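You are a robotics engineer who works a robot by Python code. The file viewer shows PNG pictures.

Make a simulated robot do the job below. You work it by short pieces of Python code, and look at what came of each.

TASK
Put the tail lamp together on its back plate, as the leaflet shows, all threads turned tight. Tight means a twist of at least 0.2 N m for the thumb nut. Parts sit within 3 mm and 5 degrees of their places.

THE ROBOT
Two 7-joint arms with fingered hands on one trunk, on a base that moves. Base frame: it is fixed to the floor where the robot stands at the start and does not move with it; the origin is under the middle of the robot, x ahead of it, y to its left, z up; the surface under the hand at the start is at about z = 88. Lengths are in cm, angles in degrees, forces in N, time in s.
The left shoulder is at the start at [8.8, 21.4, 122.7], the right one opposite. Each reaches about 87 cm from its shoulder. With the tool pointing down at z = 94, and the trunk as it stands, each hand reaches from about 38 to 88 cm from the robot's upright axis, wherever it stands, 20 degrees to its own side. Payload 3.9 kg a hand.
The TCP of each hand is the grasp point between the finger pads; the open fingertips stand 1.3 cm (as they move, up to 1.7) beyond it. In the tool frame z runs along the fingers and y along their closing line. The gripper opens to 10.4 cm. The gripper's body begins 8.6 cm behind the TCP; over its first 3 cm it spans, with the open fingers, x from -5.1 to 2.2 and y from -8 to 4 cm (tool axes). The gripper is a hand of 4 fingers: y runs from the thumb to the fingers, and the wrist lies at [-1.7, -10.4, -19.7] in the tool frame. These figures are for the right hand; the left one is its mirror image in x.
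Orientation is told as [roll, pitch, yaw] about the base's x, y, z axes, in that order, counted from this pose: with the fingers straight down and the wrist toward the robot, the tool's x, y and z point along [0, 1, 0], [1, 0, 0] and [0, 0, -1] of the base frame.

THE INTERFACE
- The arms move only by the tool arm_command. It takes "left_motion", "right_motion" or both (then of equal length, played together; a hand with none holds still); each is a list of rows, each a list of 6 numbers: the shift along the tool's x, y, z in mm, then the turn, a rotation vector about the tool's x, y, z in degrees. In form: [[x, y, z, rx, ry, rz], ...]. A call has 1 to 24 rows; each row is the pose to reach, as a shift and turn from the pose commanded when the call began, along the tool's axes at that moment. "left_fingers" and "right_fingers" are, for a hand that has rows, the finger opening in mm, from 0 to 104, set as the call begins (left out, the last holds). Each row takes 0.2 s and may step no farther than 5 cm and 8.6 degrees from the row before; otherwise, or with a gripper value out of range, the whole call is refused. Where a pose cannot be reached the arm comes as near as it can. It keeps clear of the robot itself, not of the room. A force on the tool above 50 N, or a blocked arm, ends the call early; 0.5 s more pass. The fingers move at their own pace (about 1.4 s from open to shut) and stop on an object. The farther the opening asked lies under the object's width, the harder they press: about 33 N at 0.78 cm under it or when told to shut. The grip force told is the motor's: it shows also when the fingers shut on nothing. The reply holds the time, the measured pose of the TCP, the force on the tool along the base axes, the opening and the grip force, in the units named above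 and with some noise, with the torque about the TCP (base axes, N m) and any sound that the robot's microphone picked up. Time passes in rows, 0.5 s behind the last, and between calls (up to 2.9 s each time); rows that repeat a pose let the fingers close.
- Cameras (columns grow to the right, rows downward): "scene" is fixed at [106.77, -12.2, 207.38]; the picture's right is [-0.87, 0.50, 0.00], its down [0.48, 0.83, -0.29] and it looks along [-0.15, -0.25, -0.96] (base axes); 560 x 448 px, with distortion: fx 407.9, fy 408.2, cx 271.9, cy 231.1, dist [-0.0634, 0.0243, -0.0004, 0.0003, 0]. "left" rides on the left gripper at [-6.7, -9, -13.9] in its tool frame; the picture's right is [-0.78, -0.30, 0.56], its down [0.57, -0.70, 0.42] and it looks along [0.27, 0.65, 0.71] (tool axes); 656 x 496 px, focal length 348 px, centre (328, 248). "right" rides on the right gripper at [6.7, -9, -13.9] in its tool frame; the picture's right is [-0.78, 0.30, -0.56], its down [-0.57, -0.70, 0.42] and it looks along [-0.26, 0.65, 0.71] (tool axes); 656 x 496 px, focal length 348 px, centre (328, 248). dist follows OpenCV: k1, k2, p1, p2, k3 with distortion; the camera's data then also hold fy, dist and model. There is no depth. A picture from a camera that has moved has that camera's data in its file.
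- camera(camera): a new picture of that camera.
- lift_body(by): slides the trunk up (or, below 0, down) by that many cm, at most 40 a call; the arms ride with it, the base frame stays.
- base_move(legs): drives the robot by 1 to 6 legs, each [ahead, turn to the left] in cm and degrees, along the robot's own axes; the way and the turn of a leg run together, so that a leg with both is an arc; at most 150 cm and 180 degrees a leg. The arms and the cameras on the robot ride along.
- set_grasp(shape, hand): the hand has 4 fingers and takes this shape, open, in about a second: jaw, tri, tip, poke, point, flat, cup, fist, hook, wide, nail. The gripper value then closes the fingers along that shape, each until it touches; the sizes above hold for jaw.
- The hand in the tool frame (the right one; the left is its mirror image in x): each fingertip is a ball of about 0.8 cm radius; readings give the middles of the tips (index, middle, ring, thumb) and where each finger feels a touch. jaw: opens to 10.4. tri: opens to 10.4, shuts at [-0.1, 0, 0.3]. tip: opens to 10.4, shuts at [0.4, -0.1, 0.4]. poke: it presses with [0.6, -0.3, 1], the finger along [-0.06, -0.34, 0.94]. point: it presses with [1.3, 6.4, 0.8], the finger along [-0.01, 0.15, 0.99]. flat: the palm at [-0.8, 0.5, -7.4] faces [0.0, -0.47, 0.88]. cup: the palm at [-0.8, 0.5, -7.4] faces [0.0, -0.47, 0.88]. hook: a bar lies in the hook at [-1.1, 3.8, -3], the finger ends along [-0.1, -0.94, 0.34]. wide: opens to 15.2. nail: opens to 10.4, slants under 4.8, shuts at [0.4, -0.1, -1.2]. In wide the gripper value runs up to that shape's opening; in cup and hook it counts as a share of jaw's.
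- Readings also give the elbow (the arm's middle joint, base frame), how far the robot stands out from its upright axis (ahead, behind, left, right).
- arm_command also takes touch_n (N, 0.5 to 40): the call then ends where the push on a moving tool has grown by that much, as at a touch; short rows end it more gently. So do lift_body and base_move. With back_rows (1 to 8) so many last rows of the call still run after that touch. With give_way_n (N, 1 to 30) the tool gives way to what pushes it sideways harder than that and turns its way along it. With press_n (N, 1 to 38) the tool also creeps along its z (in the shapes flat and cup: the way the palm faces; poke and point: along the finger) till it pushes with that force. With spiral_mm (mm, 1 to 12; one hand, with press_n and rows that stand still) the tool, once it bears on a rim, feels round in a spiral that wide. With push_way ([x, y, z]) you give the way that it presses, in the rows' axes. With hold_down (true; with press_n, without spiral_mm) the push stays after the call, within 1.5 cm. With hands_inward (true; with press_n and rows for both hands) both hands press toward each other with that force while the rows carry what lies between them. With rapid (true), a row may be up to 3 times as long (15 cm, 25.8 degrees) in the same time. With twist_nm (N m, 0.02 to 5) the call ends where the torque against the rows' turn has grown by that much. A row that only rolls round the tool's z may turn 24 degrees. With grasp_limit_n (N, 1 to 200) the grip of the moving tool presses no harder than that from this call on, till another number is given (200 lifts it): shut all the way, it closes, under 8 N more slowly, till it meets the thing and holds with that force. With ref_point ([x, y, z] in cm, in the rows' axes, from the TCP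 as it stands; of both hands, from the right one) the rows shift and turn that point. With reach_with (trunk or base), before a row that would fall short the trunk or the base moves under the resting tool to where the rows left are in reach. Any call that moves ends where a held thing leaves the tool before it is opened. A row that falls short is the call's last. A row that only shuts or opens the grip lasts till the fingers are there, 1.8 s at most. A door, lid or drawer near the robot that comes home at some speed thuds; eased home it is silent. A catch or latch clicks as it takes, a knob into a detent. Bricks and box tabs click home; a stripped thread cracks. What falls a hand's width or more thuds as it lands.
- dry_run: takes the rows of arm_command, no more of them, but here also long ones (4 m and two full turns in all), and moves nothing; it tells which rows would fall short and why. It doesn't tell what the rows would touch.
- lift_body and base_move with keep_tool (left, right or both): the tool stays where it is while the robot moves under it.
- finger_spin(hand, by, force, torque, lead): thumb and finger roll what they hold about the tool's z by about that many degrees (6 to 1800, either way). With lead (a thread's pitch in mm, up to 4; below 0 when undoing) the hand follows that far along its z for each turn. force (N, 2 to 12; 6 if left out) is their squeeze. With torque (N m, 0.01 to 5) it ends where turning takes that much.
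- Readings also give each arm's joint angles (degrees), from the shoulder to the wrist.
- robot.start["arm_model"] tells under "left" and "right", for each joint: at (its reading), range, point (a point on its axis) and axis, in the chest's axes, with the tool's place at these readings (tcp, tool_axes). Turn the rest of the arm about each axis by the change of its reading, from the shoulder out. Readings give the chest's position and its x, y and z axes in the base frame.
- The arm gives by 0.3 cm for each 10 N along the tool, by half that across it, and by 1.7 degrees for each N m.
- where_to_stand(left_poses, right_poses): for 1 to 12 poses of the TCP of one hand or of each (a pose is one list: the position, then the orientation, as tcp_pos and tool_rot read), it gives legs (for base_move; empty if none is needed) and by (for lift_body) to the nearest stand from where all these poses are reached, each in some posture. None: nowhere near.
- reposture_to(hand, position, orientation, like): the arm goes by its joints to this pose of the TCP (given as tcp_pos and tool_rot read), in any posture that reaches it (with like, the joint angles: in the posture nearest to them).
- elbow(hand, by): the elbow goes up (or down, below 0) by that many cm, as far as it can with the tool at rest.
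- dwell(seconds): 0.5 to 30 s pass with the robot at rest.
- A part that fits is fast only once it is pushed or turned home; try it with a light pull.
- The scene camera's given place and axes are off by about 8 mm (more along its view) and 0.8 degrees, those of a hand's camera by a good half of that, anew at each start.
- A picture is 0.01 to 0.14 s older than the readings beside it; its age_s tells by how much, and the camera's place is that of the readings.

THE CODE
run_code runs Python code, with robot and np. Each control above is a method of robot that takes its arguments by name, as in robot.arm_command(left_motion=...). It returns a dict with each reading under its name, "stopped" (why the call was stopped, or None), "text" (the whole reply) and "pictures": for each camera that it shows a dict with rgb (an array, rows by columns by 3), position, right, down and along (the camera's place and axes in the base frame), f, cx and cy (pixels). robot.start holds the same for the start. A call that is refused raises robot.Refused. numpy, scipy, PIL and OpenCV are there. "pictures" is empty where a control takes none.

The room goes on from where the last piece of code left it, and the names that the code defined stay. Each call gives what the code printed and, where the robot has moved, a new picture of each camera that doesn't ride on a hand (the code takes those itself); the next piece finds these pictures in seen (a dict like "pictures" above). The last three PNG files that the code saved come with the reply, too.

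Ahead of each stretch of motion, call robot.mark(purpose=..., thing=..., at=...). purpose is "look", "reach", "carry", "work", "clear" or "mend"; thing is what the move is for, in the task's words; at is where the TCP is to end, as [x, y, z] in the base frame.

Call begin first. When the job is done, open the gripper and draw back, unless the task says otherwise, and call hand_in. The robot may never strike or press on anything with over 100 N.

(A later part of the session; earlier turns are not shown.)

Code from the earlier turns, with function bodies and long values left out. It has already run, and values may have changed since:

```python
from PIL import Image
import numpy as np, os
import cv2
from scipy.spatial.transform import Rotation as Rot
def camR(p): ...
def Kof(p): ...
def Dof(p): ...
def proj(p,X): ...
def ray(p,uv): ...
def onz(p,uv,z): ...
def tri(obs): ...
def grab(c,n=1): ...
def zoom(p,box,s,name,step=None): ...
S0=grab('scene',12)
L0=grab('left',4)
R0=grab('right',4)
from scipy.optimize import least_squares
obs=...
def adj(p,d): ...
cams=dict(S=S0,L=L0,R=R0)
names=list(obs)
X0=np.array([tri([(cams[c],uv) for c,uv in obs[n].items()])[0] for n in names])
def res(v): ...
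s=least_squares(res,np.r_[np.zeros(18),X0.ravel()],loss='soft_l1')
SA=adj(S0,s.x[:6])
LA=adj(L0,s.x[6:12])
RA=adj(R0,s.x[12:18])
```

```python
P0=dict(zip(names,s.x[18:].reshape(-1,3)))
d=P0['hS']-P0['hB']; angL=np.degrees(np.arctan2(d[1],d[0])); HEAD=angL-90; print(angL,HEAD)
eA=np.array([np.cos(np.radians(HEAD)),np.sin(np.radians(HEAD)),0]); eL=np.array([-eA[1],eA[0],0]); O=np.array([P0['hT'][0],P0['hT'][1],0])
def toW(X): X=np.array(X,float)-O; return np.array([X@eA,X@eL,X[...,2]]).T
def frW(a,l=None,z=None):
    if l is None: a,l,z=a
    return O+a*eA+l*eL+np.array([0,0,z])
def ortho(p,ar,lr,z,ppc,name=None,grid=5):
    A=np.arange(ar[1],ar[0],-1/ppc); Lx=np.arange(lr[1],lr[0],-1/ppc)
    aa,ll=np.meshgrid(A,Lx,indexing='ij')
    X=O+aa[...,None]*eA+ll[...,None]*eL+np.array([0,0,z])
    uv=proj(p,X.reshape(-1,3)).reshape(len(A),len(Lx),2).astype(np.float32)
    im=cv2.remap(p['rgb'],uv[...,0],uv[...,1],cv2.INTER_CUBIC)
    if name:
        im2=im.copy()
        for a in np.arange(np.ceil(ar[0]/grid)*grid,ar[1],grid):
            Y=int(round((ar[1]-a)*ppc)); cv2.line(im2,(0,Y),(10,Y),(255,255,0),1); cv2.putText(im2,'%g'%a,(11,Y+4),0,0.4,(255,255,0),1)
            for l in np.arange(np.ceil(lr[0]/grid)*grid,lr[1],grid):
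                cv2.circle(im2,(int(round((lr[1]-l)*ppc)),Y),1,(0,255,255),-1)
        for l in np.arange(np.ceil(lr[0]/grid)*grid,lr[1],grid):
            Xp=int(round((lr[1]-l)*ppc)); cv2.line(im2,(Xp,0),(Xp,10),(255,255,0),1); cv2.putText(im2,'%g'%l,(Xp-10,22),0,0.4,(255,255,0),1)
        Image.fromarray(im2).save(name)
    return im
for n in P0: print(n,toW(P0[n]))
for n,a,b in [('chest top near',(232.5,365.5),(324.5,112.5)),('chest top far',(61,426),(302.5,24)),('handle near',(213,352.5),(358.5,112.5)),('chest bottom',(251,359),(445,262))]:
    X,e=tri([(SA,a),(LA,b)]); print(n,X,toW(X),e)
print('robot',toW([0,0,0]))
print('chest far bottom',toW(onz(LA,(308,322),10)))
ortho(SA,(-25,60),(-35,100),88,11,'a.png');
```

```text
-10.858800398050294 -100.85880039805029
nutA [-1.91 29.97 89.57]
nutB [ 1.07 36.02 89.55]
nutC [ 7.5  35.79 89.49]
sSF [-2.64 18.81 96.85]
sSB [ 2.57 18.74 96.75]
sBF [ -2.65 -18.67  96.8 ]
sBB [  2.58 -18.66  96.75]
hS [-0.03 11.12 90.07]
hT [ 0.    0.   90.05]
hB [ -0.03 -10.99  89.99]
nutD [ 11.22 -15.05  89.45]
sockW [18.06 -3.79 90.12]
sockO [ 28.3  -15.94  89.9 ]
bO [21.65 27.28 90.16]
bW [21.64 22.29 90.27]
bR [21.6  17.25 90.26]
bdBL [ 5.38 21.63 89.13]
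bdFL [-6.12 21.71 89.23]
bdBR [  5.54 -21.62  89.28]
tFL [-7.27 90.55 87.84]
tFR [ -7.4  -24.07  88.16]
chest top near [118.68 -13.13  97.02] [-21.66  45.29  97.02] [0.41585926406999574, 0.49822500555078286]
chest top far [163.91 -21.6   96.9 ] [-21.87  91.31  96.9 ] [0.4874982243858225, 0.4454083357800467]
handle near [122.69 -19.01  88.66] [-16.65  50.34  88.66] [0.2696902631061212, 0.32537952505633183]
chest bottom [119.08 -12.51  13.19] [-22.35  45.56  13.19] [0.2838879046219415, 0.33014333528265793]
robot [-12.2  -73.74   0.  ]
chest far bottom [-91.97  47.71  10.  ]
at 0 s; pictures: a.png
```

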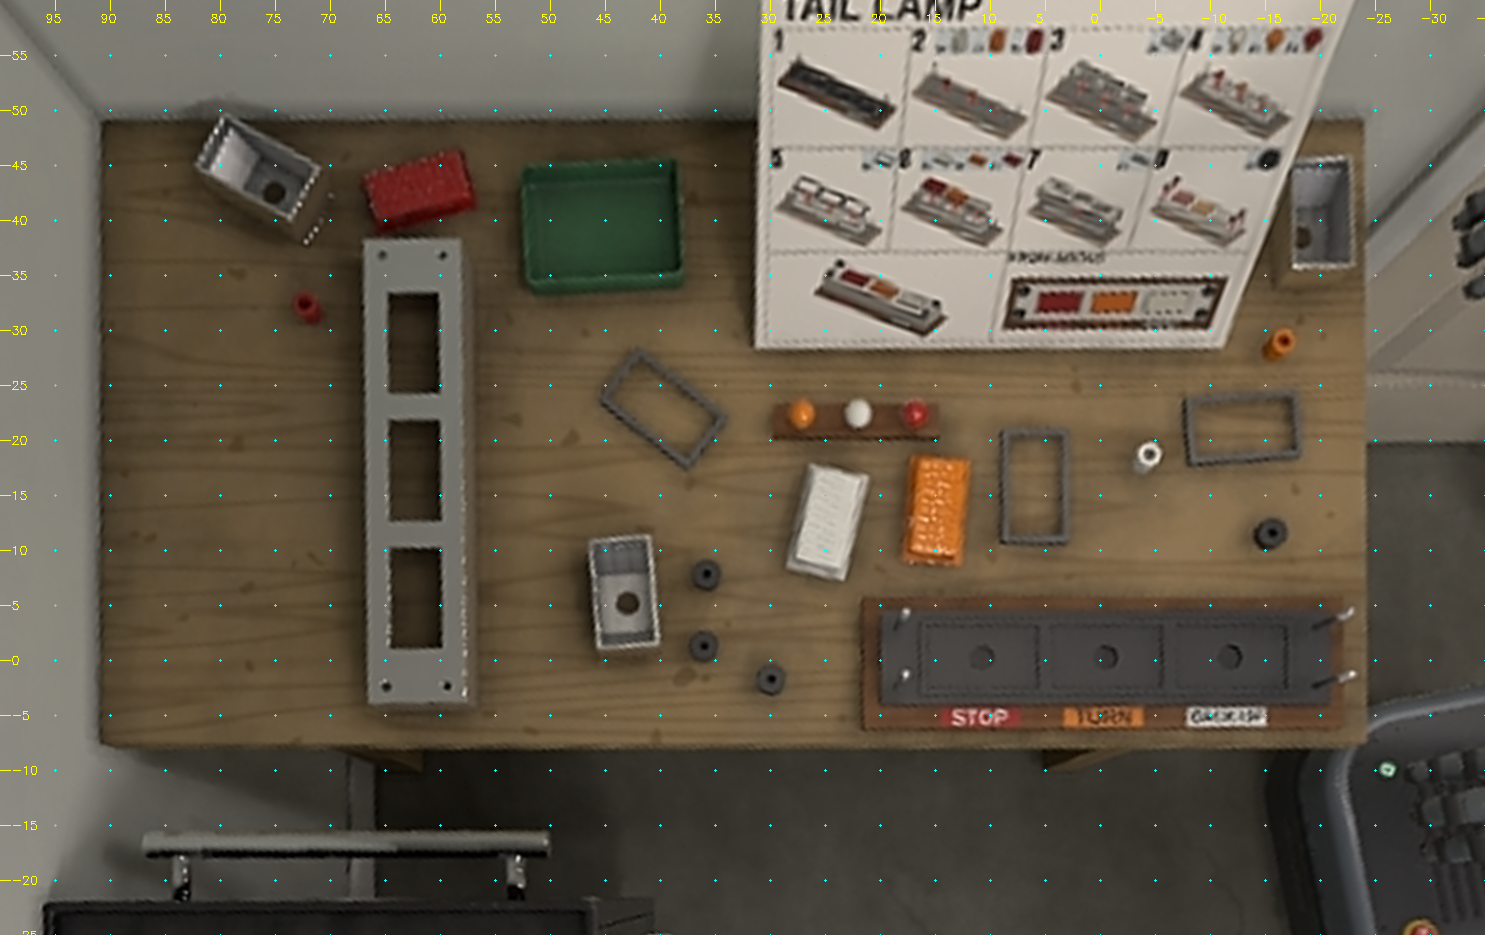

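```python
im=zoom(S0,(400,170,560,330),8,'a.png',step=10)
zoom(R0,(0,230,400,496),3,'b.png',step=20)
for z in [0,10,20,25,30,35]:
    print(z,[onz(SA,uv,z)[:2] for uv in [(438,245),(480,205),(478,307),(455,272),(450,245.5),(481,289)]])
print('leg',toW(onz(SA,(354,278),0)),toW(onz(SA,(168,343),0)))
print('leaflet',[toW(onz(SA,uv,88)) for uv in [(230,190),(356,150)]])
```

```text
0 [array([  7.01, -13.54]), array([-26.34, -20.14]), array([ 8.14, 23.14]), array([7.73, 2.62]), array([  1.61, -10.12]), array([ 1.22, 16.58])]
10 [array([ 11.83, -13.48]), array([-19.91, -19.75]), array([12.9 , 21.43]), array([12.51,  1.91]), array([  6.69, -10.22]), array([ 6.32, 15.19])]
20 [array([ 16.65, -13.41]), array([-13.47, -19.37]), array([17.67, 19.72]), array([17.3 ,  1.19]), array([ 11.77, -10.32]), array([11.43, 13.8 ])]
25 [array([ 19.07, -13.38]), array([-10.25, -19.18]), array([20.06, 18.87]), array([19.7 ,  0.83]), array([ 14.32, -10.37]), array([13.98, 13.11])]
30 [array([ 21.48, -13.35]), array([ -7.04, -18.98]), array([22.44, 18.01]), array([22.09,  0.47]), array([ 16.86, -10.42]), array([16.53, 12.41])]
35 [array([ 23.89, -13.31]), array([ -3.82, -18.79]), array([24.82, 17.16]), array([24.48,  0.11]), array([ 19.4 , -10.47]), array([19.08, 11.71])]
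leg [ -1.89 -15.85   0.  ] [-2.36 82.91  0.  ]
leaflet [array([28.49, 31.38, 88.  ]), array([ 28.5 , -11.05,  88.  ])]
at 0 s; pictures: a.png, b.png
```

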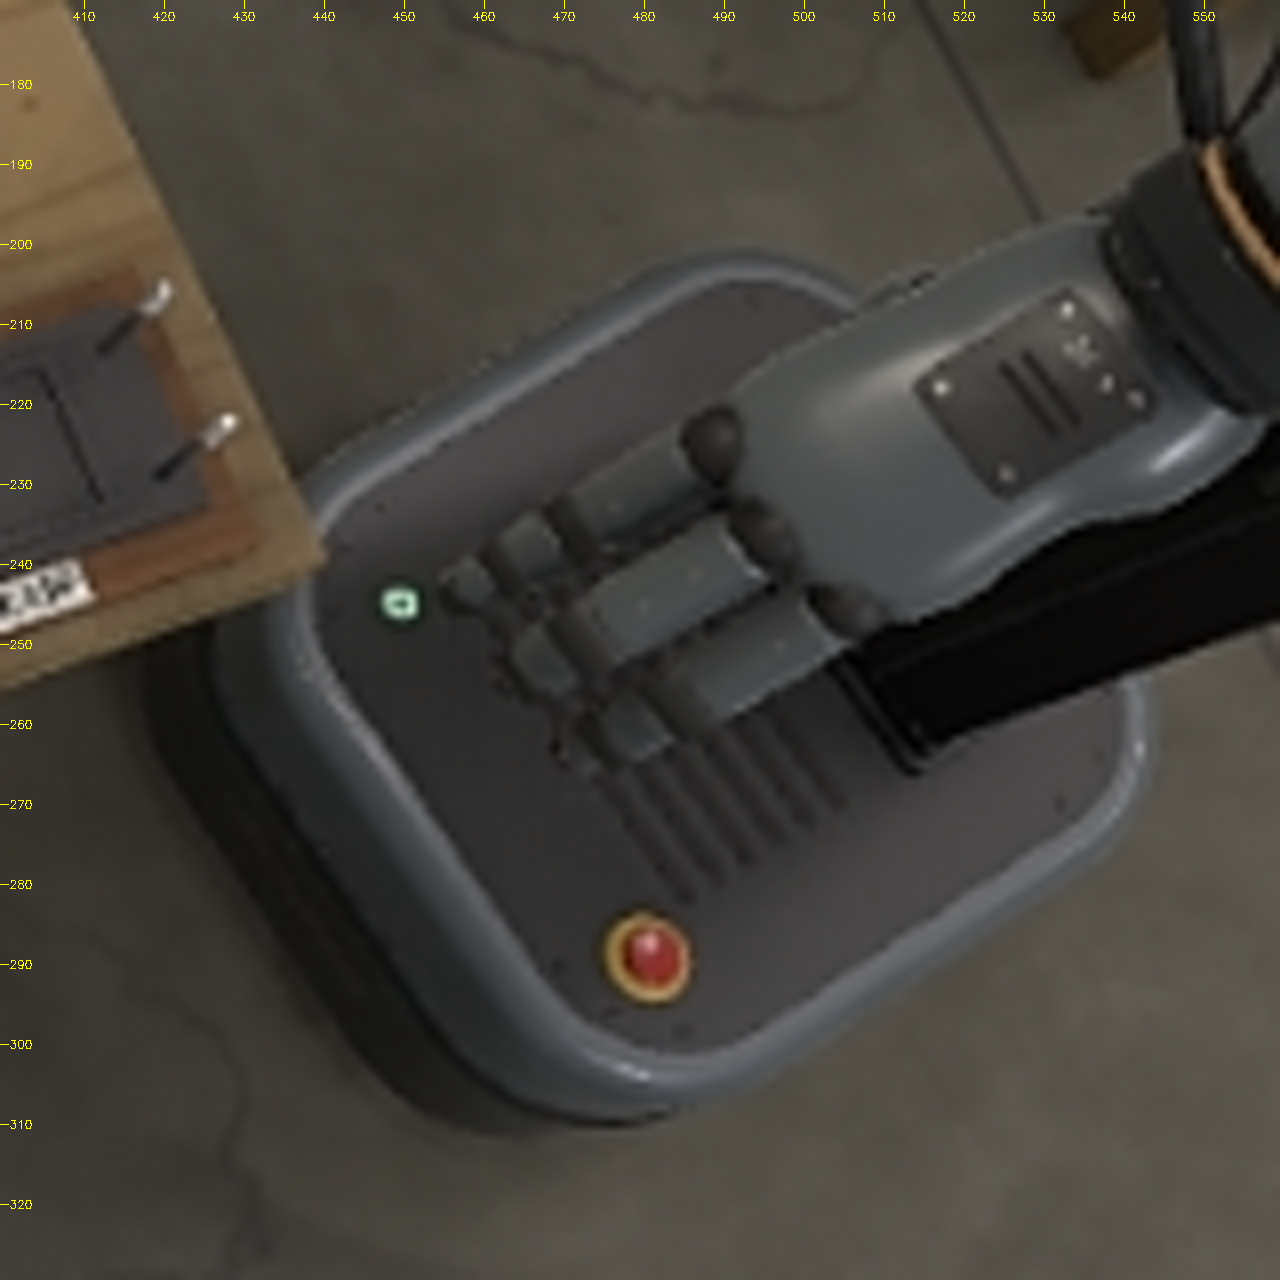

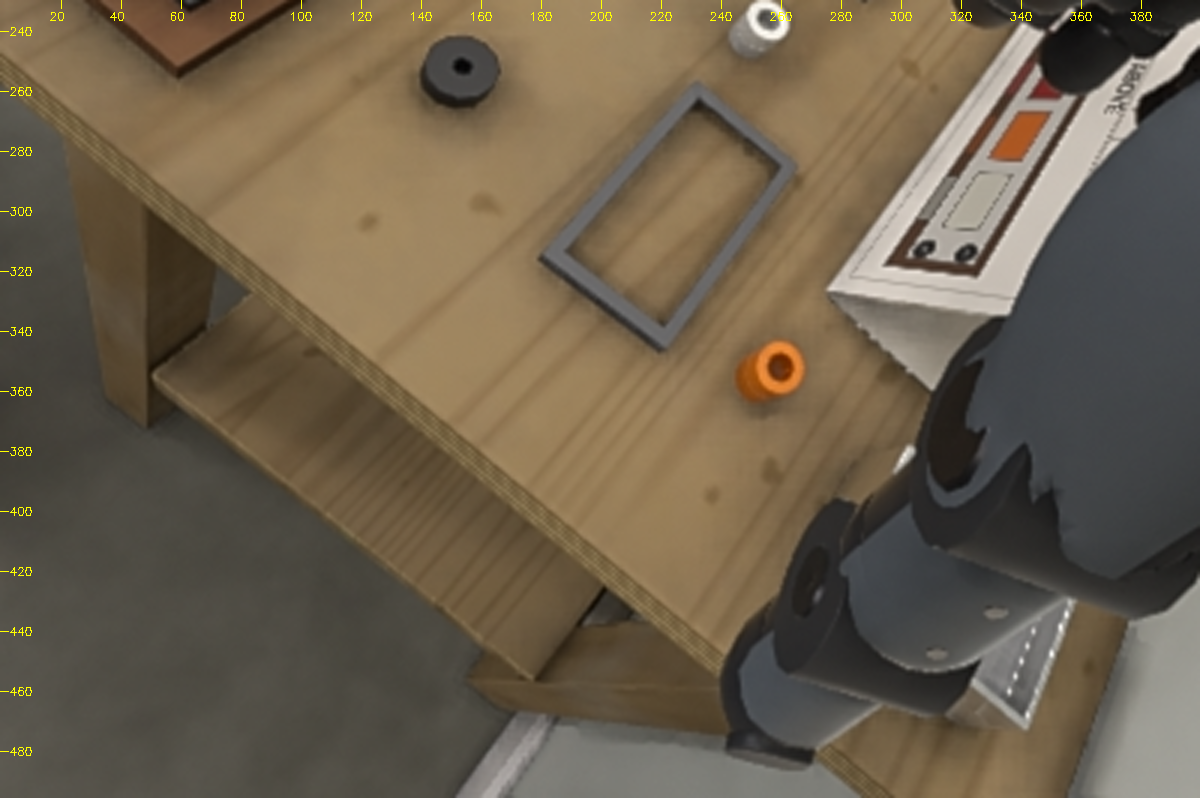

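```python
for i in range(3):
    q=robot.camera(camera='right')['pictures']['right']; print(q['position'],np.round(q['along'],4).tolist())
print('base bottom',[onz(SA,uv,8)[:2] for uv in [(426,250),(430,266),(445,286),(462,304),(480,310)]])
print('shelf',[toW(onz(RA,(52,354),z)) for z in (15,20,25,30)], 'leg',toW(onz(RA,(49,372),0)))
zoom(S0,(335,50,405,155),10,'a.png',step=5)
zoom(S0,(55,155,155,230),12,'b.png',step=5)
zoom(R0,(300,0,560,250),5,'c.png',step=20)
```

```text
[ 33.22 -38.2  129.67] [0.6479, -0.2657, -0.7139]
[ 33.22 -38.2  129.67] [0.6479, -0.2657, -0.7139]
[ 33.22 -38.2  129.67] [0.6479, -0.2657, -0.7139]
base bottom [array([ 17.71, -14.44]), array([20.71, -6.74]), array([20.05,  5.19]), array([17.95, 16.59]), array([11.97, 23.44])]
shelf [array([  1.45, -18.89,  15.  ]), array([  2.22, -19.54,  20.  ]), array([  3.  , -20.19,  25.  ]), array([  3.77, -20.84,  30.  ])] leg [  2.48 -20.62   0.  ]
at 0 s; pictures: a.png, b.png, c.png
```

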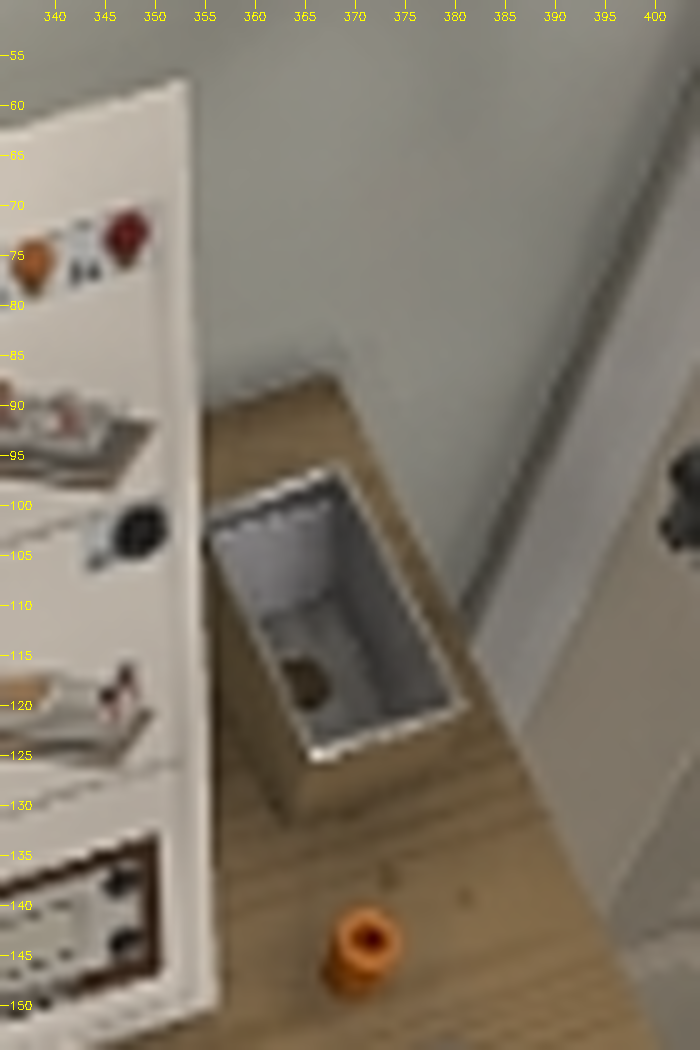

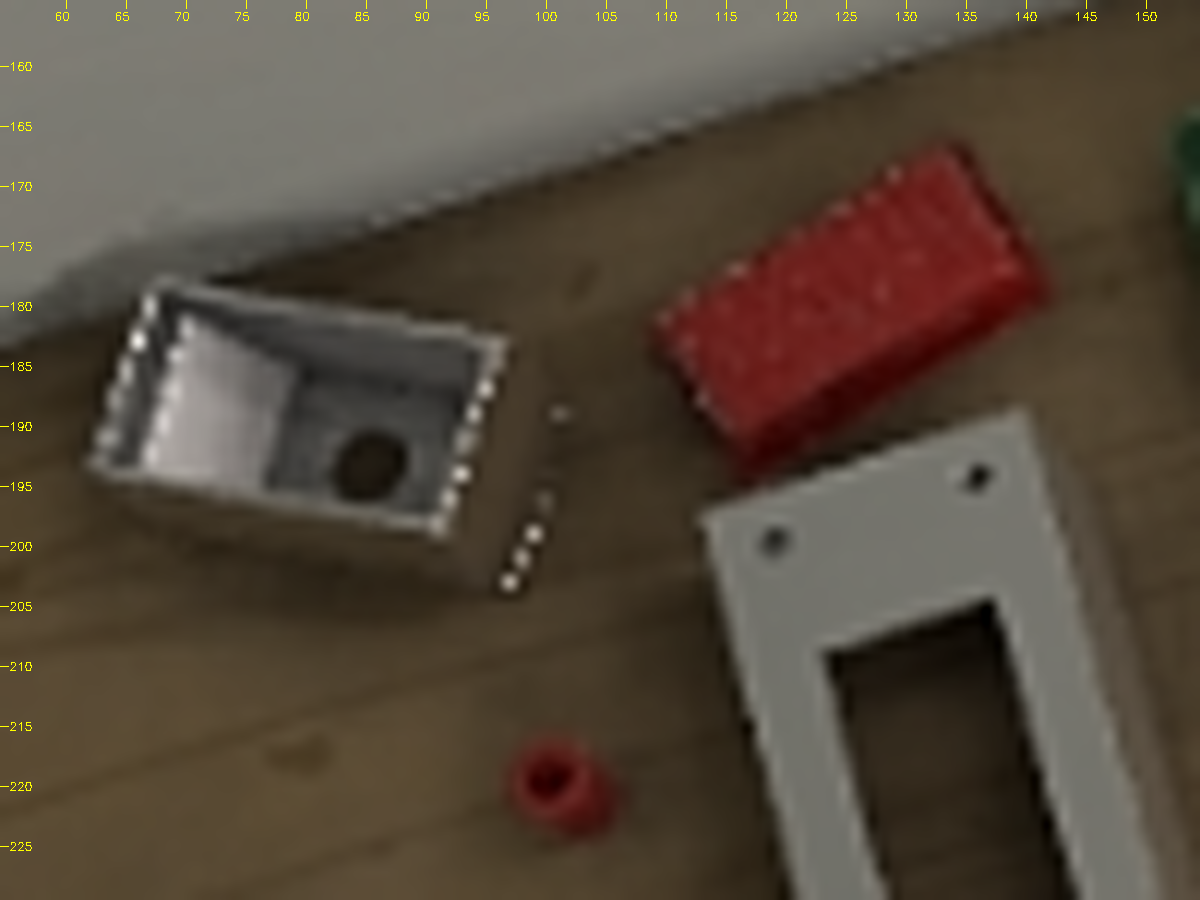

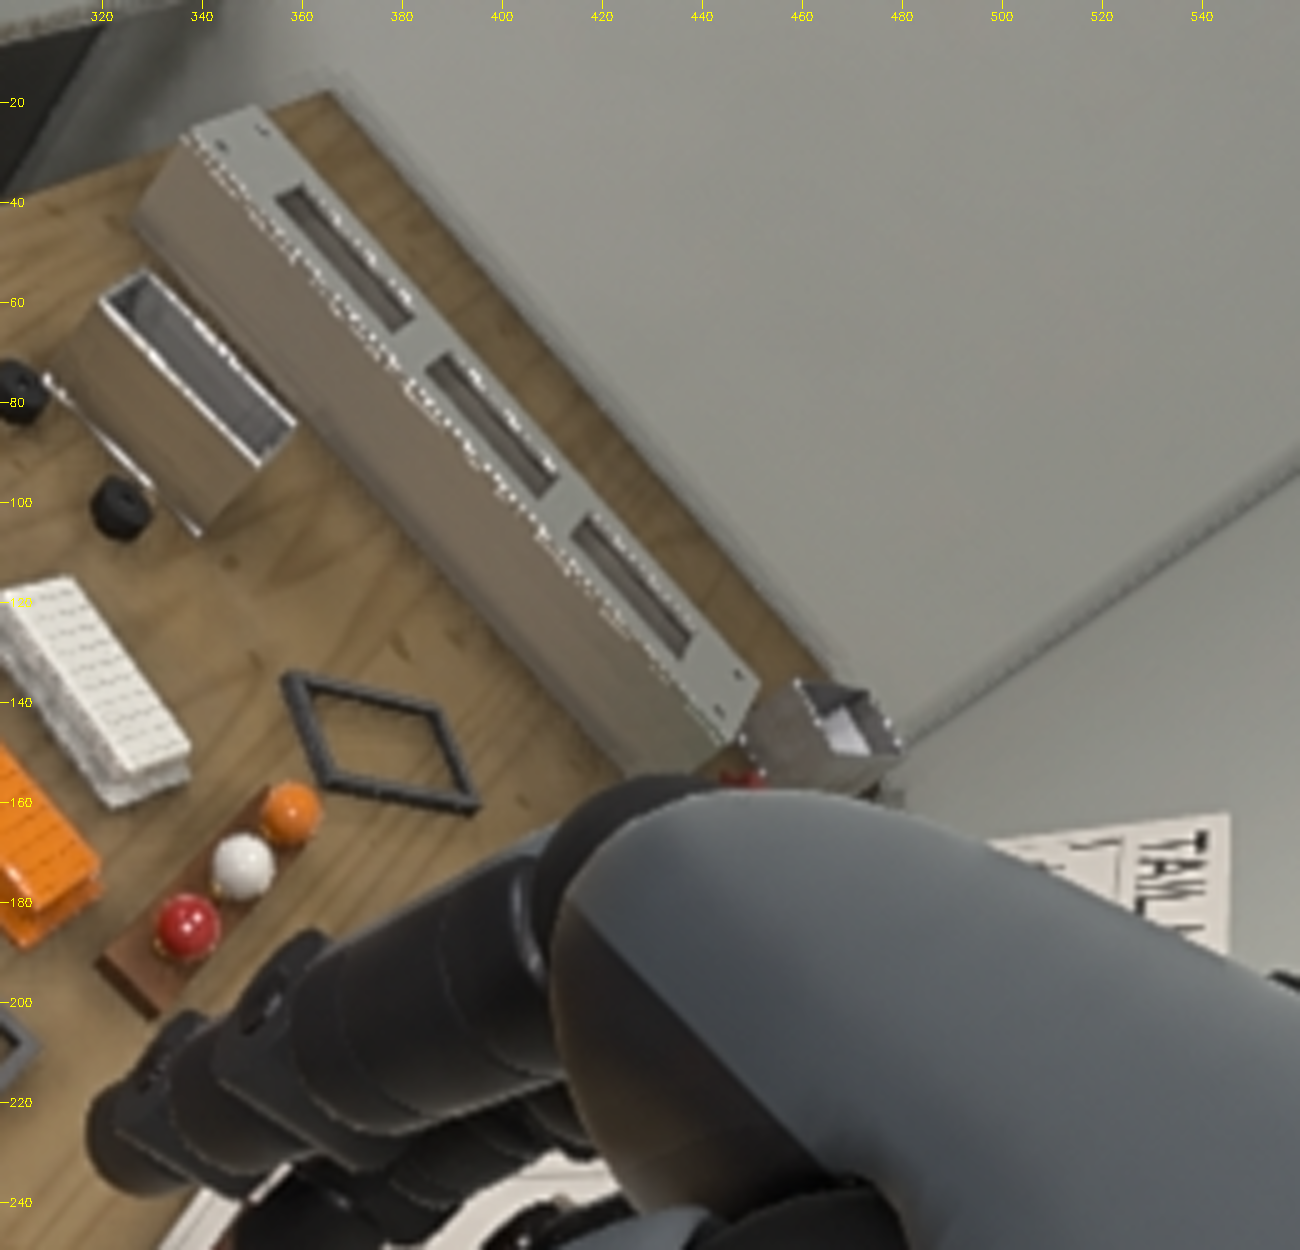

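```python
def T(*o):
    X,e=tri(list(o)); return toW(X),np.round(e,1)
print('R1 near right top',T((SA,(228.3,280)),(LA,(436,76)),(RA,(319.5,59.5))))
print('R1 near left top',T((SA,(211.5,287.5)),(LA,(426,64.5)),(RA,(328.5,53.5))))
print('R1 far right top',T((SA,(216.5,250.5)),(LA,(482,42.5)),(RA,(351.3,92.3))))
print('R1 far left top',T((SA,(199.5,257.5)),(LA,(469,32)),(RA,(358.5,84.5))))
print('bez holes',T((SA,(169.2,314.2)),(LA,(392.3,42.7)),(RA,(344,28.8))),T((SA,(150.8,320.5)),(LA,(386.3,32.7)),(RA,(351.8,25.6))))
print(T((SA,(135.8,194.2)),(RA,(443.3,141.7))),T((SA,(119,199.5)),(RA,(447.5,134.3))))
print('leaflet top left',T((SA,(202.7,101)),(RA,(545.3,162.3))))
print('R3 top',T((SA,(96.7,182.8)),(RA,(470,158))),T((SA,(67.5,177.5)),(RA,(480,148))))
for z in (92.3,92.6):
    print('R2',[toW(onz(SA,uv,z))[:2] for uv in [(355,101.5),(367.8,96),(381,120.3),(366,125.5)]])
    print('R3',[toW(onz(SA,uv,z))[:2] for uv in [(67.5,177.5),(96.7,182.8),(91.3,199),(62,193.5)]])
print('sockR',toW(onz(SA,(100.3,219.3),90.1)))
print('lensR',[toW(onz(SA,uv,88.3))[:2] for uv in [(142,179),(116.5,194)]],[toW(onz(SA,uv,89.5))[:2] for uv in [(109,181.5),(133.5,166)]])
AM=robot.start['arm_model']
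def fk(h,q):
    m=AM[h]; R=np.eye(3); t=np.zeros(3); pts=[];axs=[]
    for i in range(7):
        a=np.array(m['axis'][i]); a=a/np.linalg.norm(a); p=np.array(m['point'][i])
        pts.append(R@p+t); axs.append(R@a)
        Ri=Rot.from_rotvec(a*np.radians(q[i]-m['at'][i])).as_matrix()
        t=R@(p-Ri@p)+t; R=R@Ri
    return R@np.array(m['tcp'])+t, R@np.array(m['tool_axes']).T, np.array(pts),np.array(axs)
R00=np.array([[0,1,0],[1,0,0],[0,0,-1.]]).T
def ik(h,p,R,q0,w=0.02):
    rg=np.array(AM[h]['range']); mid=rg.mean(1); half=(rg[:,1]-rg[:,0])/2
    def f(q):
        pp,RR,_,_=fk(h,q)
        return np.r_[(pp-p)*3,np.degrees(Rot.from_matrix(RR@R.T).as_rotvec()),w*20*((q-mid)/half)**3]
    s=least_squares(f,np.clip(q0,rg[:,0]+1,rg[:,1]-1),bounds=(rg[:,0],rg[:,1]),max_nfev=60)
    return s.x,np.linalg.norm(s.fun[:3])/3,np.linalg.norm(s.fun[3:6]),np.min(np.minimum(s.x-rg[:,0],rg[:,1]-s.x))
print(fk('left',AM['left']['at'])[0])
```

```text
R1 near right top (array([ 0.82, 39.95, 92.64]), array([0. , 0.2, 0.2]))
R1 near left top (array([ 0.4 , 45.08, 92.58]), array([0.2, 0.3, 0.2]))
R1 far right top (array([10.16, 40.67, 92.6 ]), array([0.3, 0.1, 0.3]))
R1 far left top (array([ 9.73, 45.88, 92.57]), array([0.1, 0.2, 0.2]))
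bez holes (array([-3.07, 58.19, 93.53]), array([0.3, 0.3, 0.4])) (array([-3.13, 63.48, 93.5 ]), array([0.2, 0.3, 0.2]))
(array([34.4 , 58.66, 93.3 ]), array([0.2, 0.3])) (array([34.38, 63.86, 93.41]), array([0.2, 0.3]))
leaflet top left (array([ 43.68,  31.28, 114.54]), array([0.1, 0.2]))
R3 top (array([44.22, 70.01, 91.08]), array([3.1, 3.3])) (array([46.47, 77.59, 93.04]), array([1. , 1.1]))
R2 [array([ 42.9 , -15.74]), array([ 43.48, -20.48]), array([ 33.86, -20.99]), array([ 33.67, -15.72])]
R3 [array([47.27, 77.92]), array([42.46, 69.53]), array([37.81, 72.21]), array([42.6 , 80.54])]
R2 [array([ 42.73, -15.61]), array([ 43.31, -20.34]), array([ 33.72, -20.85]), array([ 33.52, -15.59])]
R3 [array([47.1, 77.8]), array([42.3 , 69.44]), array([37.66, 72.11]), array([42.44, 80.42])]
sockR [31.53 71.65 90.1 ]
lensR [array([41.09, 56.69]), array([38.82, 65.57])] [array([43.12, 66.59]), array([45.71, 57.99])]
[ 57.41 -10.22   4.89]
at 0 s; pictures: none, as the robot has not moved
```

```python
def Rz(a): return Rot.from_euler('z',a,degrees=True).as_matrix()
def Rtool(yaw,tilt=0,pitch=0):
    # yaw in the frame used; tilt about the tool's y, pitch about the tool's x
    return Rz(yaw)@R00@Rot.from_euler('y',tilt,degrees=True).as_matrix()@Rot.from_euler('x',pitch,degrees=True).as_matrix()
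seeds={'left':[[120,34,-79,67,-92,84,-120],[-2,64,-43,128,-76,103,-20],[50,50,-50,80,-70,90,-50],[80,40,-70,60,-90,80,-90]],
 'right':[[-2,64,43,128,76,-103,20],[120,34,79,67,92,-84,120],[50,50,50,80,70,-90,50],[80,40,70,60,90,-80,90]]}
def test(h,stand,zc,pw,yaw,tilt=0,pitch=0,show=False):
    a,l,hd=stand
    p=Rz(-hd)@(np.array(pw,float)-[a,l,zc]); R=Rtool(yaw-hd,tilt,pitch)
    best=None
    for sd in seeds[h]:
        q,ep,er,mg=ik(h,p,R,np.array(sd,float))
        sc=(ep+er*0.3)*30-mg
        if best is None or sc<best[0]: best=(sc,q,ep,er,mg)
    _,q,ep,er,mg=best
    el=Rz(hd)@fk(h,q)[2][3]+[a,l,zc]
    return 'ep %.1f er %.1f mg %.0f q %s el %s'%(ep,er,mg,np.round(q).astype(int),np.round(el).astype(int))
M=(-44,16,0)
for h,n,pw,yaw in [('right','hB',(0,-11,92),0),('right','hT',(0,0,92),0),('right','hS',(0,11,92),0),('right','hB90',(0,-11,94),90),('right','hS90',(0,11,94),90),('right','hT90',(0,0,94),90),
   ('left','hS',(0,11,92),0),('left','hT',(0,0,92),0),('left','hB',(0,-11,92),0),('left','hS-90',(0,11,94),-90),('left','hT-90',(0,0,94),-90),('left','R1',(5.3,42.9,91),-85),('left','R1',(5.3,42.9,91),95),('left','bez',(15.6,61,92),-90),
   ('left','sockR',(31.5,71.6,89),25),('right','sockO',(28.3,-16,89),0),('right','G2',(15.8,5.8,89),90),('left','G1',(22.7,39.7,89),-40),('right','lensW',(12.5,24.7,89),78),('left','lensW',(12.5,24.7,89),-102)]:
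    print(h,n,yaw,test(h,M,119.7,pw,yaw))
for F in [(-29,16,0),(-25,16,0)]:
  for zc in (119.7,110):
    print(F,zc)
    for tilt in (0,15,-15,25,-25):
        print(' R3',tilt,test('left',F,zc,(42.4,75,91),-30,tilt))
    for tilt in (0,15,-15): print(' R2',tilt,test('right',F,zc,(38.3,-18.1,91),90,tilt))
    print(' lensR',test('left',F,zc,(42.3,61.6,89),15))
```

```text
right hB 0 ep 0.0 er 0.0 mg 2 q [-11  33  -7 142  18 -87  27] el [-40 -22  95]
right hT 0 ep 0.0 er 0.0 mg 6 q [ -5   8 -25 138 -10 -96  21] el [-37  -9  91]
right hS 0 ep 0.0 er 0.0 mg 15 q [  3   3 -42 129 -21 -99  35] el [-33  -6  91]
right hB90 90 ep 0.0 er 0.0 mg 24 q [ 11  81 -12 120 113 -73 -59] el [-31 -34 115]
right hS90 90 ep 0.0 er 0.0 mg 16 q [ 37  55 -40 128  84 -70 -24] el [-20 -27 108]
right hT90 90 ep 0.0 er 0.0 mg 16 q [ 23  68 -24 128  97 -72 -40] el [-26 -32 110]
left hS 0 ep 0.0 er 0.0 mg 32 q [ 108   34 -103  112 -118   68  -69] el [ -8  40 132]
left hT 0 ep 0.0 er 0.0 mg 37 q [ 111   14 -100   91 -109   68  -71] el [ -8  30 130]
left hB 0 ep 0.0 er 0.0 mg 17 q [ 110   -6  -95   64 -106   71  -81] el [-11  22 126]
left hS-90 -90 ep 0.0 er 0.0 mg 37 q [  92   52 -102  103  -55   32  135] el [-10  51 126]
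left hT-90 -90 ep 0.0 er 0.0 mg 33 q [ 101   32 -107   90  -46   27  139] el [ -7  41 128]
left R1 -85 ep 0.0 er 0.0 mg 52 q [ 48  85 -68  92 -48  58  93] el [-25  65 120]
left R1 95 ep 0.0 er 0.0 mg 24 q [  96   64 -110   99  -98   91  -32] el [-13  55 129]
left bez -90 ep 0.0 er 0.0 mg 20 q [  67   60 -100   22  -24   93   57] el [-14  57 117]
left sockR 25 ep 1.6 er 5.8 mg 0 q [  64   54  -72   19  -89   37 -172] el [-12  55 116]
right sockO 0 ep 0.0 er 0.0 mg 60 q [ 44  52 -43  77  48 -55  32] el [-17 -25 109]
right G2 90 ep 0.0 er 0.0 mg 47 q [ 54  47 -51  86  98 -68 -52] el [-13 -22 111]
left G1 -40 ep 1.8 er 15.4 mg 0 q [  88   67 -110   83  -90   19 -172] el [-14  58 126]
right lensW 78 ep 0.0 er 0.0 mg 53 q [ 61  31 -63  91  75 -55 -13] el [-10 -14 110]
left lensW -102 ep 0.0 er 0.0 mg 51 q [ 66  51 -78  69 -54  64  95] el [-11  54 116]
(-29, 16, 0) 119.7
 R3 0 ep 4.9 er 38.0 mg 0 q [  87   75 -128   61  -90    2 -172] el [ -3  61 126]
 R3 15 ep 1.2 er 3.5 mg 0 q [  76   48 -142    8 -164  -50  -81] el [  4  53 117]
 R3 -15 ep 6.2 er 47.8 mg 0 q [  71   80  -99   61  -90   15 -172] el [ -5  63 123]
 R3 25 ep 0.0 er 0.0 mg 0 q [  82   51 -145   22 -164  -38  -87] el [  4  54 120]
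 R3 -25 ep 7.2 er 53.1 mg 0 q [  55   79  -72   59  -90   28 -172] el [ -7  64 120]
 R2 0 ep 0.3 er 1.0 mg 19 q [ 70  37 -33  21  91 -94 -97] el [  7 -16 116]
 R2 15 ep 2.4 er 8.3 mg 17 q [ 71  36 -36  21  91 -98 -89] el [  7 -15 117]
 R2 -15 ep 0.0 er 0.0 mg 38 q [ 51  54 -34  61 102 -77 -90] el [  0 -25 112]
 lensR ep 0.0 er 0.0 mg 5 q [  62   66  -74   48  -90   39 -167] el [ -1  60 118]
(-29, 16, 0) 110
 R3 0 ep 5.0 er 40.4 mg 0 q [ 100   82 -130   67  -91   11 -172] el [ -6  62 120]
 R3 15 ep 3.7 er 30.0 mg 0 q [ 108   76 -147   66  -93    1 -172] el [ -4  60 122]
 R3 -15 ep 6.4 er 48.9 mg 0 q [  71   86  -85   65  -90   29 -172] el [ -8  64 115]
 R3 25 ep 0.7 er 3.0 mg 0 q [  81   49 -147    2 -164  -56  -81] el [  5  53 110]
 R3 -25 ep 7.4 er 52.7 mg 0 q [  51   82  -52   60  -89   43 -172] el [ -8  64 111]
 R2 0 ep 0.0 er 0.0 mg 16 q [ 76  45 -45  29 105 -99 -89] el [  6 -18 111]
 R2 15 ep 2.1 er 6.9 mg 9 q [  78   39  -34   21   91 -106  -84] el [  7 -16 111]
 R2 -15 ep 0.0 er 0.0 mg 33 q [ 59  62 -38  65 109 -82 -84] el [  0 -27 108]
 lensR ep 0.0 er 0.0 mg 6 q [  70   73  -74   54  -90   48 -166] el [ -2  61 112]
(-25, 16, 0) 119.7
 R3 0 ep 1.8 er 5.9 mg 0 q [  75   52 -137    8 -164  -62  -76] el [  7  55 117]
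 R3 15 ep 0.0 er 0.0 mg 1 q [  83   56 -144   25 -163  -47  -85] el [  7  55 121]
 R3 -15 ep 5.7 er 46.3 mg 0 q [  73   86 -103   69  -90   14 -172] el [ -3  64 124]
 R3 25 ep 0.1 er 0.5 mg 0 q [  93   63 -147   46 -164  -28  -95] el [  6  57 126]
 R3 -25 ep 6.7 er 51.7 mg 0 q [  50   84  -68   66  -90   29 -172] el [ -5  65 120]
 R2 0 ep 0.0 er 0.0 mg 28 q [ 58  55 -46  55 111 -87 -84] el [  5 -25 115]
 R2 15 ep 0.8 er 2.7 mg 12 q [  69   37  -34   21   91 -103  -89] el [ 11 -16 116]
 R2 -15 ep 0.0 er 0.0 mg 40 q [ 41  61 -31  76 104 -75 -85] el [  0 -29 112]
 lensR ep 0.0 er 0.0 mg 13 q [  61   76  -77   62  -93   37 -159] el [  0  62 120]
(-25, 16, 0) 110
 R3 0 ep 4.6 er 38.9 mg 0 q [ 110   86 -143   74  -91    8 -172] el [ -4  62 122]
 R3 15 ep 3.3 er 28.4 mg 0 q [ 112   83 -147   73  -98    4 -172] el [ -3  61 123]
 R3 -15 ep 5.9 er 47.6 mg 0 q [  69   92  -83   72  -90   30 -172] el [ -6  65 116]
 R3 25 ep 2.4 er 21.1 mg 0 q [ 112   82 -147   72 -104    2 -172] el [ -3  61 123]
 R3 -25 ep 7.0 er 51.3 mg 0 q [  42   85  -42   65  -89   47 -172] el [ -6  65 111]
 R2 0 ep 0.0 er 0.0 mg 24 q [ 66  62 -50  59 118 -91 -78] el [  5 -26 110]
 R2 15 ep 0.4 er 1.2 mg 3 q [  77   40  -33   21   91 -112  -84] el [ 11 -16 111]
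 R2 -15 ep 0.0 er 0.0 mg 35 q [ 49  68 -31  79 109 -80 -79] el [  0 -30 107]
 lensR ep 0.0 er 0.0 mg 12 q [  67   82  -74   67  -92   47 -160] el [ -2  63 114]
at 0 s; pictures: none, as the robot has not moved
```

```python
print('pull',T((SA,(261.5,369)),(LA,(418,254))),T((SA,(243.5,382)),(LA,(325,152))))
ST=dict(robot.start)
def Rrpy(r): return Rot.from_euler('xyz',r,degrees=True).as_matrix()@R00
def rpy(R): return Rot.from_matrix(R@R00.T).as_euler('xyz',degrees=True)
def pose(h,st=None):
    st=st or ST; return np.array(st[h+'_tcp_pos'],float),Rrpy(st[h+'_tool_rot'])
def PW(a,l,z,yaw,tilt=0,pitch=0): return frW(a,l,z),Rtool(yaw+HEAD,tilt,pitch)
def showW(h,st=None):
    p,R=pose(h,st); e=Rot.from_matrix(Rz(-HEAD)@R@R00.T).as_euler('xyz',degrees=True)
    return toW(p),e
def ang(Ra,Rb): return np.degrees(np.linalg.norm(Rot.from_matrix(Ra.T@Rb).as_rotvec()))
def dense(keys,blend):
    # keys: list of (p,R); corners rounded
    P=[k[0] for k in keys]; n=len(keys)
    rv=[np.zeros(3)]
    R0_=keys[0][1]
    for k in keys[1:]:
        v=Rot.from_matrix(k[1]@R0_.T).as_rotvec(); 
        nv=np.linalg.norm(v)
        if nv>1e-6:
            v2=v*(nv-2*np.pi)/nv
            if np.linalg.norm(v2-rv[-1])<np.linalg.norm(v-rv[-1]): v=v2
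        rv.append(v)
    V=[np.r_[p,np.degrees(v)] for p,v in zip(P,rv)]
    out=[V[0]]
    def seg(a,b,m=40): return [a+(b-a)*t for t in np.linspace(0,1,m)[1:]]
    for i in range(1,n-1):
        la=np.linalg.norm(P[i]-P[i-1]); lb=np.linalg.norm(P[i+1]-P[i])
        fa=min(0.5,blend/max(la,1e-6)); fb=min(0.5,blend/max(lb,1e-6))
        A=V[i]+(V[i-1]-V[i])*fa; B=V[i]+(V[i+1]-V[i])*fb
        out+=seg(out[-1],A)
        out+=[(1-t)**2*A+2*t*(1-t)*V[i]+t*t*B for t in np.linspace(0,1,30)[1:]]
    out+=seg(out[-1],V[-1])
    return np.array(out),R0_
def plan(h,keys,v=4.6,w=8.0,blend=4,n=None,start=None):
    D,R0_=dense([start or pose(h)]+list(keys),blend)
    d=np.diff(D,axis=0); c=np.maximum(np.linalg.norm(d[:,:3],axis=1)/v,np.linalg.norm(d[:,3:],axis=1)/w)+1e-9
    S=np.r_[0,np.cumsum(c)]; tot=S[-1]
    def prof(N):
        u=np.minimum(np.minimum(np.arange(1,N+1)/2.0,np.arange(N,0,-1)/2.5),1.0); return u
    N=max(2,n or 2)
    while prof(N).sum()<tot: N+=1
    u=prof(N); s=np.cumsum(u)/u.sum()*tot
    Q=np.stack([np.interp(s,S,D[:,k]) for k in range(6)],1)
    return [(q[:3],Rot.from_rotvec(np.radians(q[3:])).as_matrix()@R0_) for q in Q]
def rows_of(path,start):
    p0,R0_=start
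    return [[float(x) for x in np.r_[R0_.T@(p-p0)*10,np.degrees(Rot.from_matrix(R0_.T@R).as_rotvec())]] for p,R in path]
def upd(r):
    global ST
    if 'left_tcp_pos' in r: ST=r
    return r
def rep(hs=('left','right')):
    if isinstance(hs,str): hs=(hs,)
    print('t',ST['clock'],'stopped',ST['stopped'])
    for h in hs:
        p,e=showW(h); print(h,'W',p,'rpy',e,'F',ST[h+'_wrist_force'],'T',ST[h+'_ft_torque'],'gap',ST[h+'_finger_gap'],'grip',ST[h+'_gripper_force'])
        print('   q',ST[h+'_joint angles'],'elbow',toW(ST[h+'_elbow']),'tips',ST[h+'_fingertips'])
    ex=[l for l in ST['text'].split('\n') if not any(l.startswith(k) for k in ('clock','left_tcp','right_tcp','left_tool','right_tool','left_wrist','right_wrist','left_ft','right_ft','left_finger_gap','right_finger_gap','left_fingertips','right_fingertips','left_gripper','right_gripper','left_shape','right_shape','left_joint','right_joint','left_elbow','right_elbow','trunk tr','robot x','stands','chest'))]
    if ex: print('\n'.join(ex))
def go(left=None,right=None,lf=None,rf=None,dry=False,v=4.6,w=8.0,blend=4,hold=0,nmin=None,**kw):
    K={h:k for h,k in (('left',left),('right',right)) if k is not None}
    N=max([len(plan(h,k,v,w,blend)) for h,k in K.items()]+[nmin or 2])
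    paths={h:plan(h,k,v,w,blend,n=N) for h,k in K.items()}
    for h in paths: paths[h]+= [paths[h][-1]]*hold
    N+=hold
    if dry:
        idx=np.unique(np.linspace(0,N-1,min(N,24)).round().astype(int))
        r=robot.dry_run(**{h+'_motion':rows_of([paths[h][i] for i in idx],pose(h)) for h in paths}); print(N,'rows:',r['text']); return r
    nch=int(np.ceil(N/24)); cuts=np.linspace(0,N,nch+1).round().astype(int)
    st={h:pose(h) for h in paths}
    for a,b in zip(cuts[:-1],cuts[1:]):
        args={h+'_motion':rows_of(paths[h][a:b],st[h]) for h in paths}
        if a==0:
            if lf is not None: args['left_fingers']=lf
            if rf is not None: args['right_fingers']=rf
        r=upd(robot.arm_command(**args,**kw))
        if r['stopped']: break
        st={h:paths[h][b-1] for h in paths}
    return r
def mark(purpose,thing,p): robot.mark(purpose=purpose,thing=thing,at=[round(float(x),1) for x in (p[0] if isinstance(p,tuple) else p)])
# nominal hand camera in tool frame
CAMT={}
for h,p in (('left',L0),('right',R0)):
    tp,tR=pose(h); CAMT[h]=(tR.T@(p['position']-tp),camR(p)@tR); print(h,CAMT[h])
def simcam(h,ps):
    tp,tR=ps; c,Rc=CAMT[h]; Rw=Rc@tR.T
    return dict(position=tp+tR@c,right=Rw[0],down=Rw[1],along=Rw[2],f=348.5,cx=328,cy=248)
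LF=np.array([frW(28.5,31.3,88),frW(28.5,-11.05,88),frW(43.7,-11.05,114.5),frW(43.7,31.3,114.5)])
tiles=[]
for a,l,z,yaw in [(25,-20,108,60),(25,-20,108,40),(24,-20,110,20),(26,-18,100,40)]:
    c=simcam('right',PW(a,l,z,yaw)); im=R0['rgb'].copy()
    cv2.polylines(im,[proj(c,LF).astype(np.int32)],True,(255,0,0),2)
    for n in ('sockO','sockW','hT'): cv2.circle(im,tuple(proj(c,P0[n])[0].astype(int).tolist()),5,(0,255,0),2)
    tiles.append(im)
Image.fromarray(np.vstack([np.hstack(tiles[:2]),np.hstack(tiles[2:])])).save('a.png')
print(showW('right'),showW('left'))
```

```text
pull (array([-27.04,  41.53,  33.51]), array([0.8, 0.9])) (array([-27.12,  44.55,  88.86]), array([1.4, 1.5]))
left (array([ -6.76,  -9.01, -13.89]), array([[-0.78, -0.3 ,  0.56],
       [ 0.57, -0.7 ,  0.42],
       [ 0.27,  0.65,  0.71]]))
right (array([  6.8 ,  -9.01, -13.88]), array([[-0.77,  0.3 , -0.56],
       [-0.57, -0.7 ,  0.42],
       [-0.26,  0.65,  0.71]]))
(array([ 24.06, -23.82, 115.77]), array([  0.  ,   0.1 , 100.76])) (array([-12.88, -15.28, 124.59]), array([  0.  ,   0.  , 100.86]))
at 0 s; pictures: a.png
```

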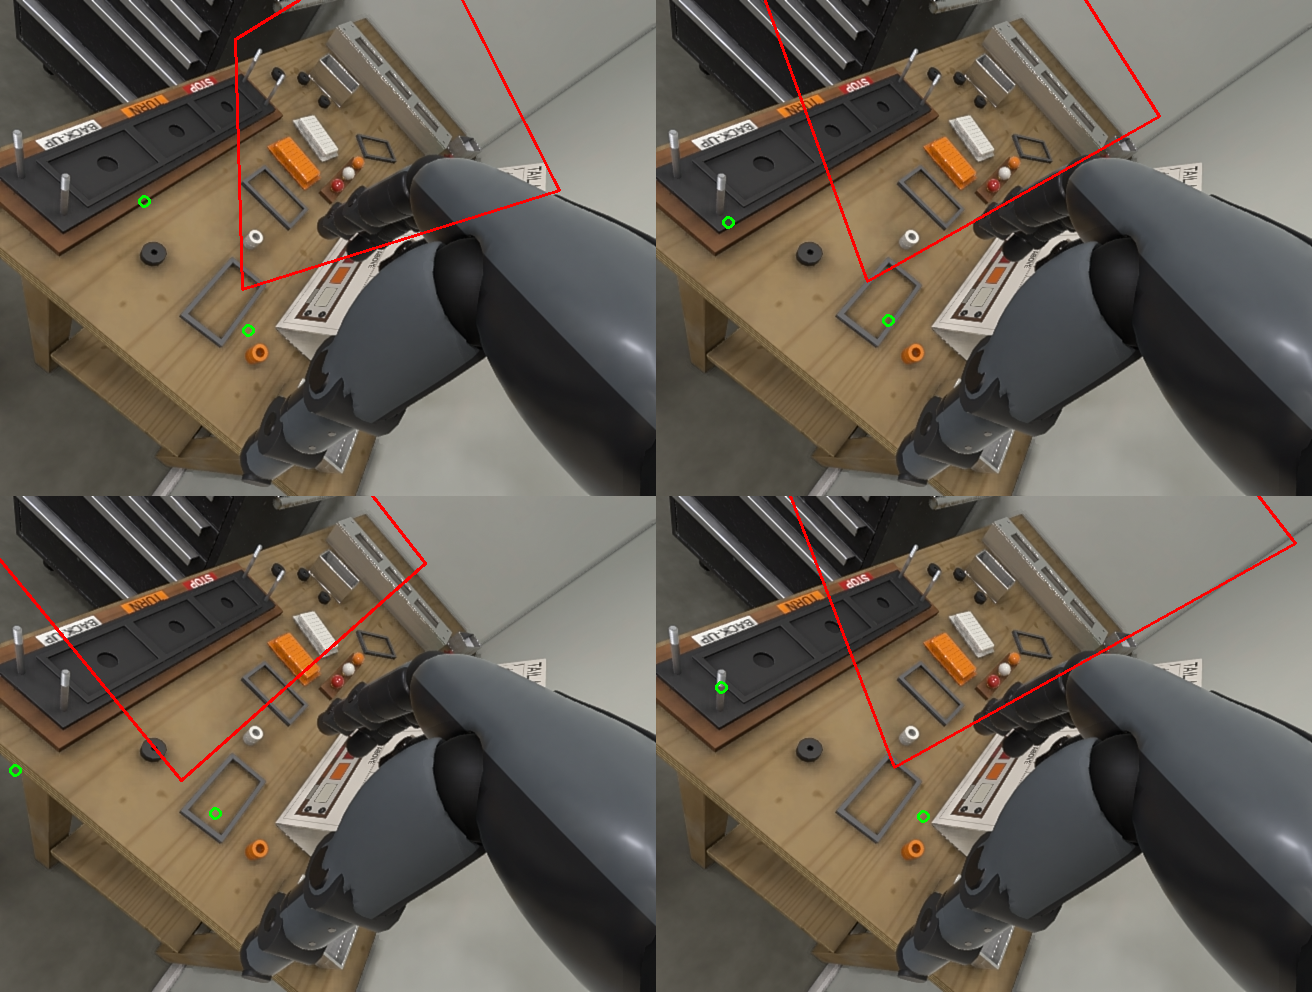

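```python
k=PW(26,-19.5,106,62)
go(right=[k],dry=True)
mark('reach','orange socket',frW(28.3,-15.9,89.4))
upd(robot.set_grasp(shape='tri',hand='right')); print(ST['right_fingertips'])
go(right=[k],rf=40); rep('right')
VIEWS=[]
def look(h,n=6):
    p=grab(h,n); p['tcp']=pose(h); p['hand']=h; p['tips']=np.array(ST[h+'_fingertips']); p['id']=len(VIEWS); VIEWS.append(p); return p
p=look('right'); Image.fromarray(cv2.resize(p['rgb'],None,fx=2,fy=2,interpolation=cv2.INTER_CUBIC)).save('a.png')
LF2=np.array([frW(43.7,31.3,114.5),frW(43.7,-11.05,114.5),frW(28.5,-11.05,88),frW(28.5,31.3,88)])
def leaflet(p,name):
    H=cv2.getPerspectiveTransform(proj(p,LF2).astype(np.float32),np.float32([[40,40],[1440,40],[1440,1050],[40,1050]]))
    Image.fromarray(cv2.warpPerspective(p['rgb'],H,(1480,1090),flags=cv2.INTER_CUBIC)).save(name)
leaflet(p,'b.png')
```

```text
7 rows: every row is in reach
right fingertips at the last pose, as now bent (base frame): [[51.4, -50.4, 105.7], [50.0, -52.3, 105.6], [48.5, -54.1, 106.0], [41.4, -43.9, 105.9]]
[[1.18, 5.93, 0.31], [-1.17, 5.94, 0.46], [-2.99, -0.66, -5.08], [-0.02, -6.04, 0.16]]
t 2.8 stopped None
right W [ 25.86 -19.55 105.97] rpy [ 0.2  -0.1  62.26] F [0.3, 0.9, -0.2] T [0.04, 0.0, 0.02] gap 3.93 grip 0.0
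   q [-10.6, 68.5, 23.2, 129.3, 47.0, -94.6, 58.7] elbow [ 35.57 -58.3  110.22] tips [[0.87, 2.74, 0.44], [-1.16, 2.79, 0.43], [-2.9, -0.62, -5.36], [0.01, -2.87, 0.32]]
right joints allow a turn about the tool's z of: [70.0, -160.0]
at 3 s; pictures: scene, a.png, b.png
```

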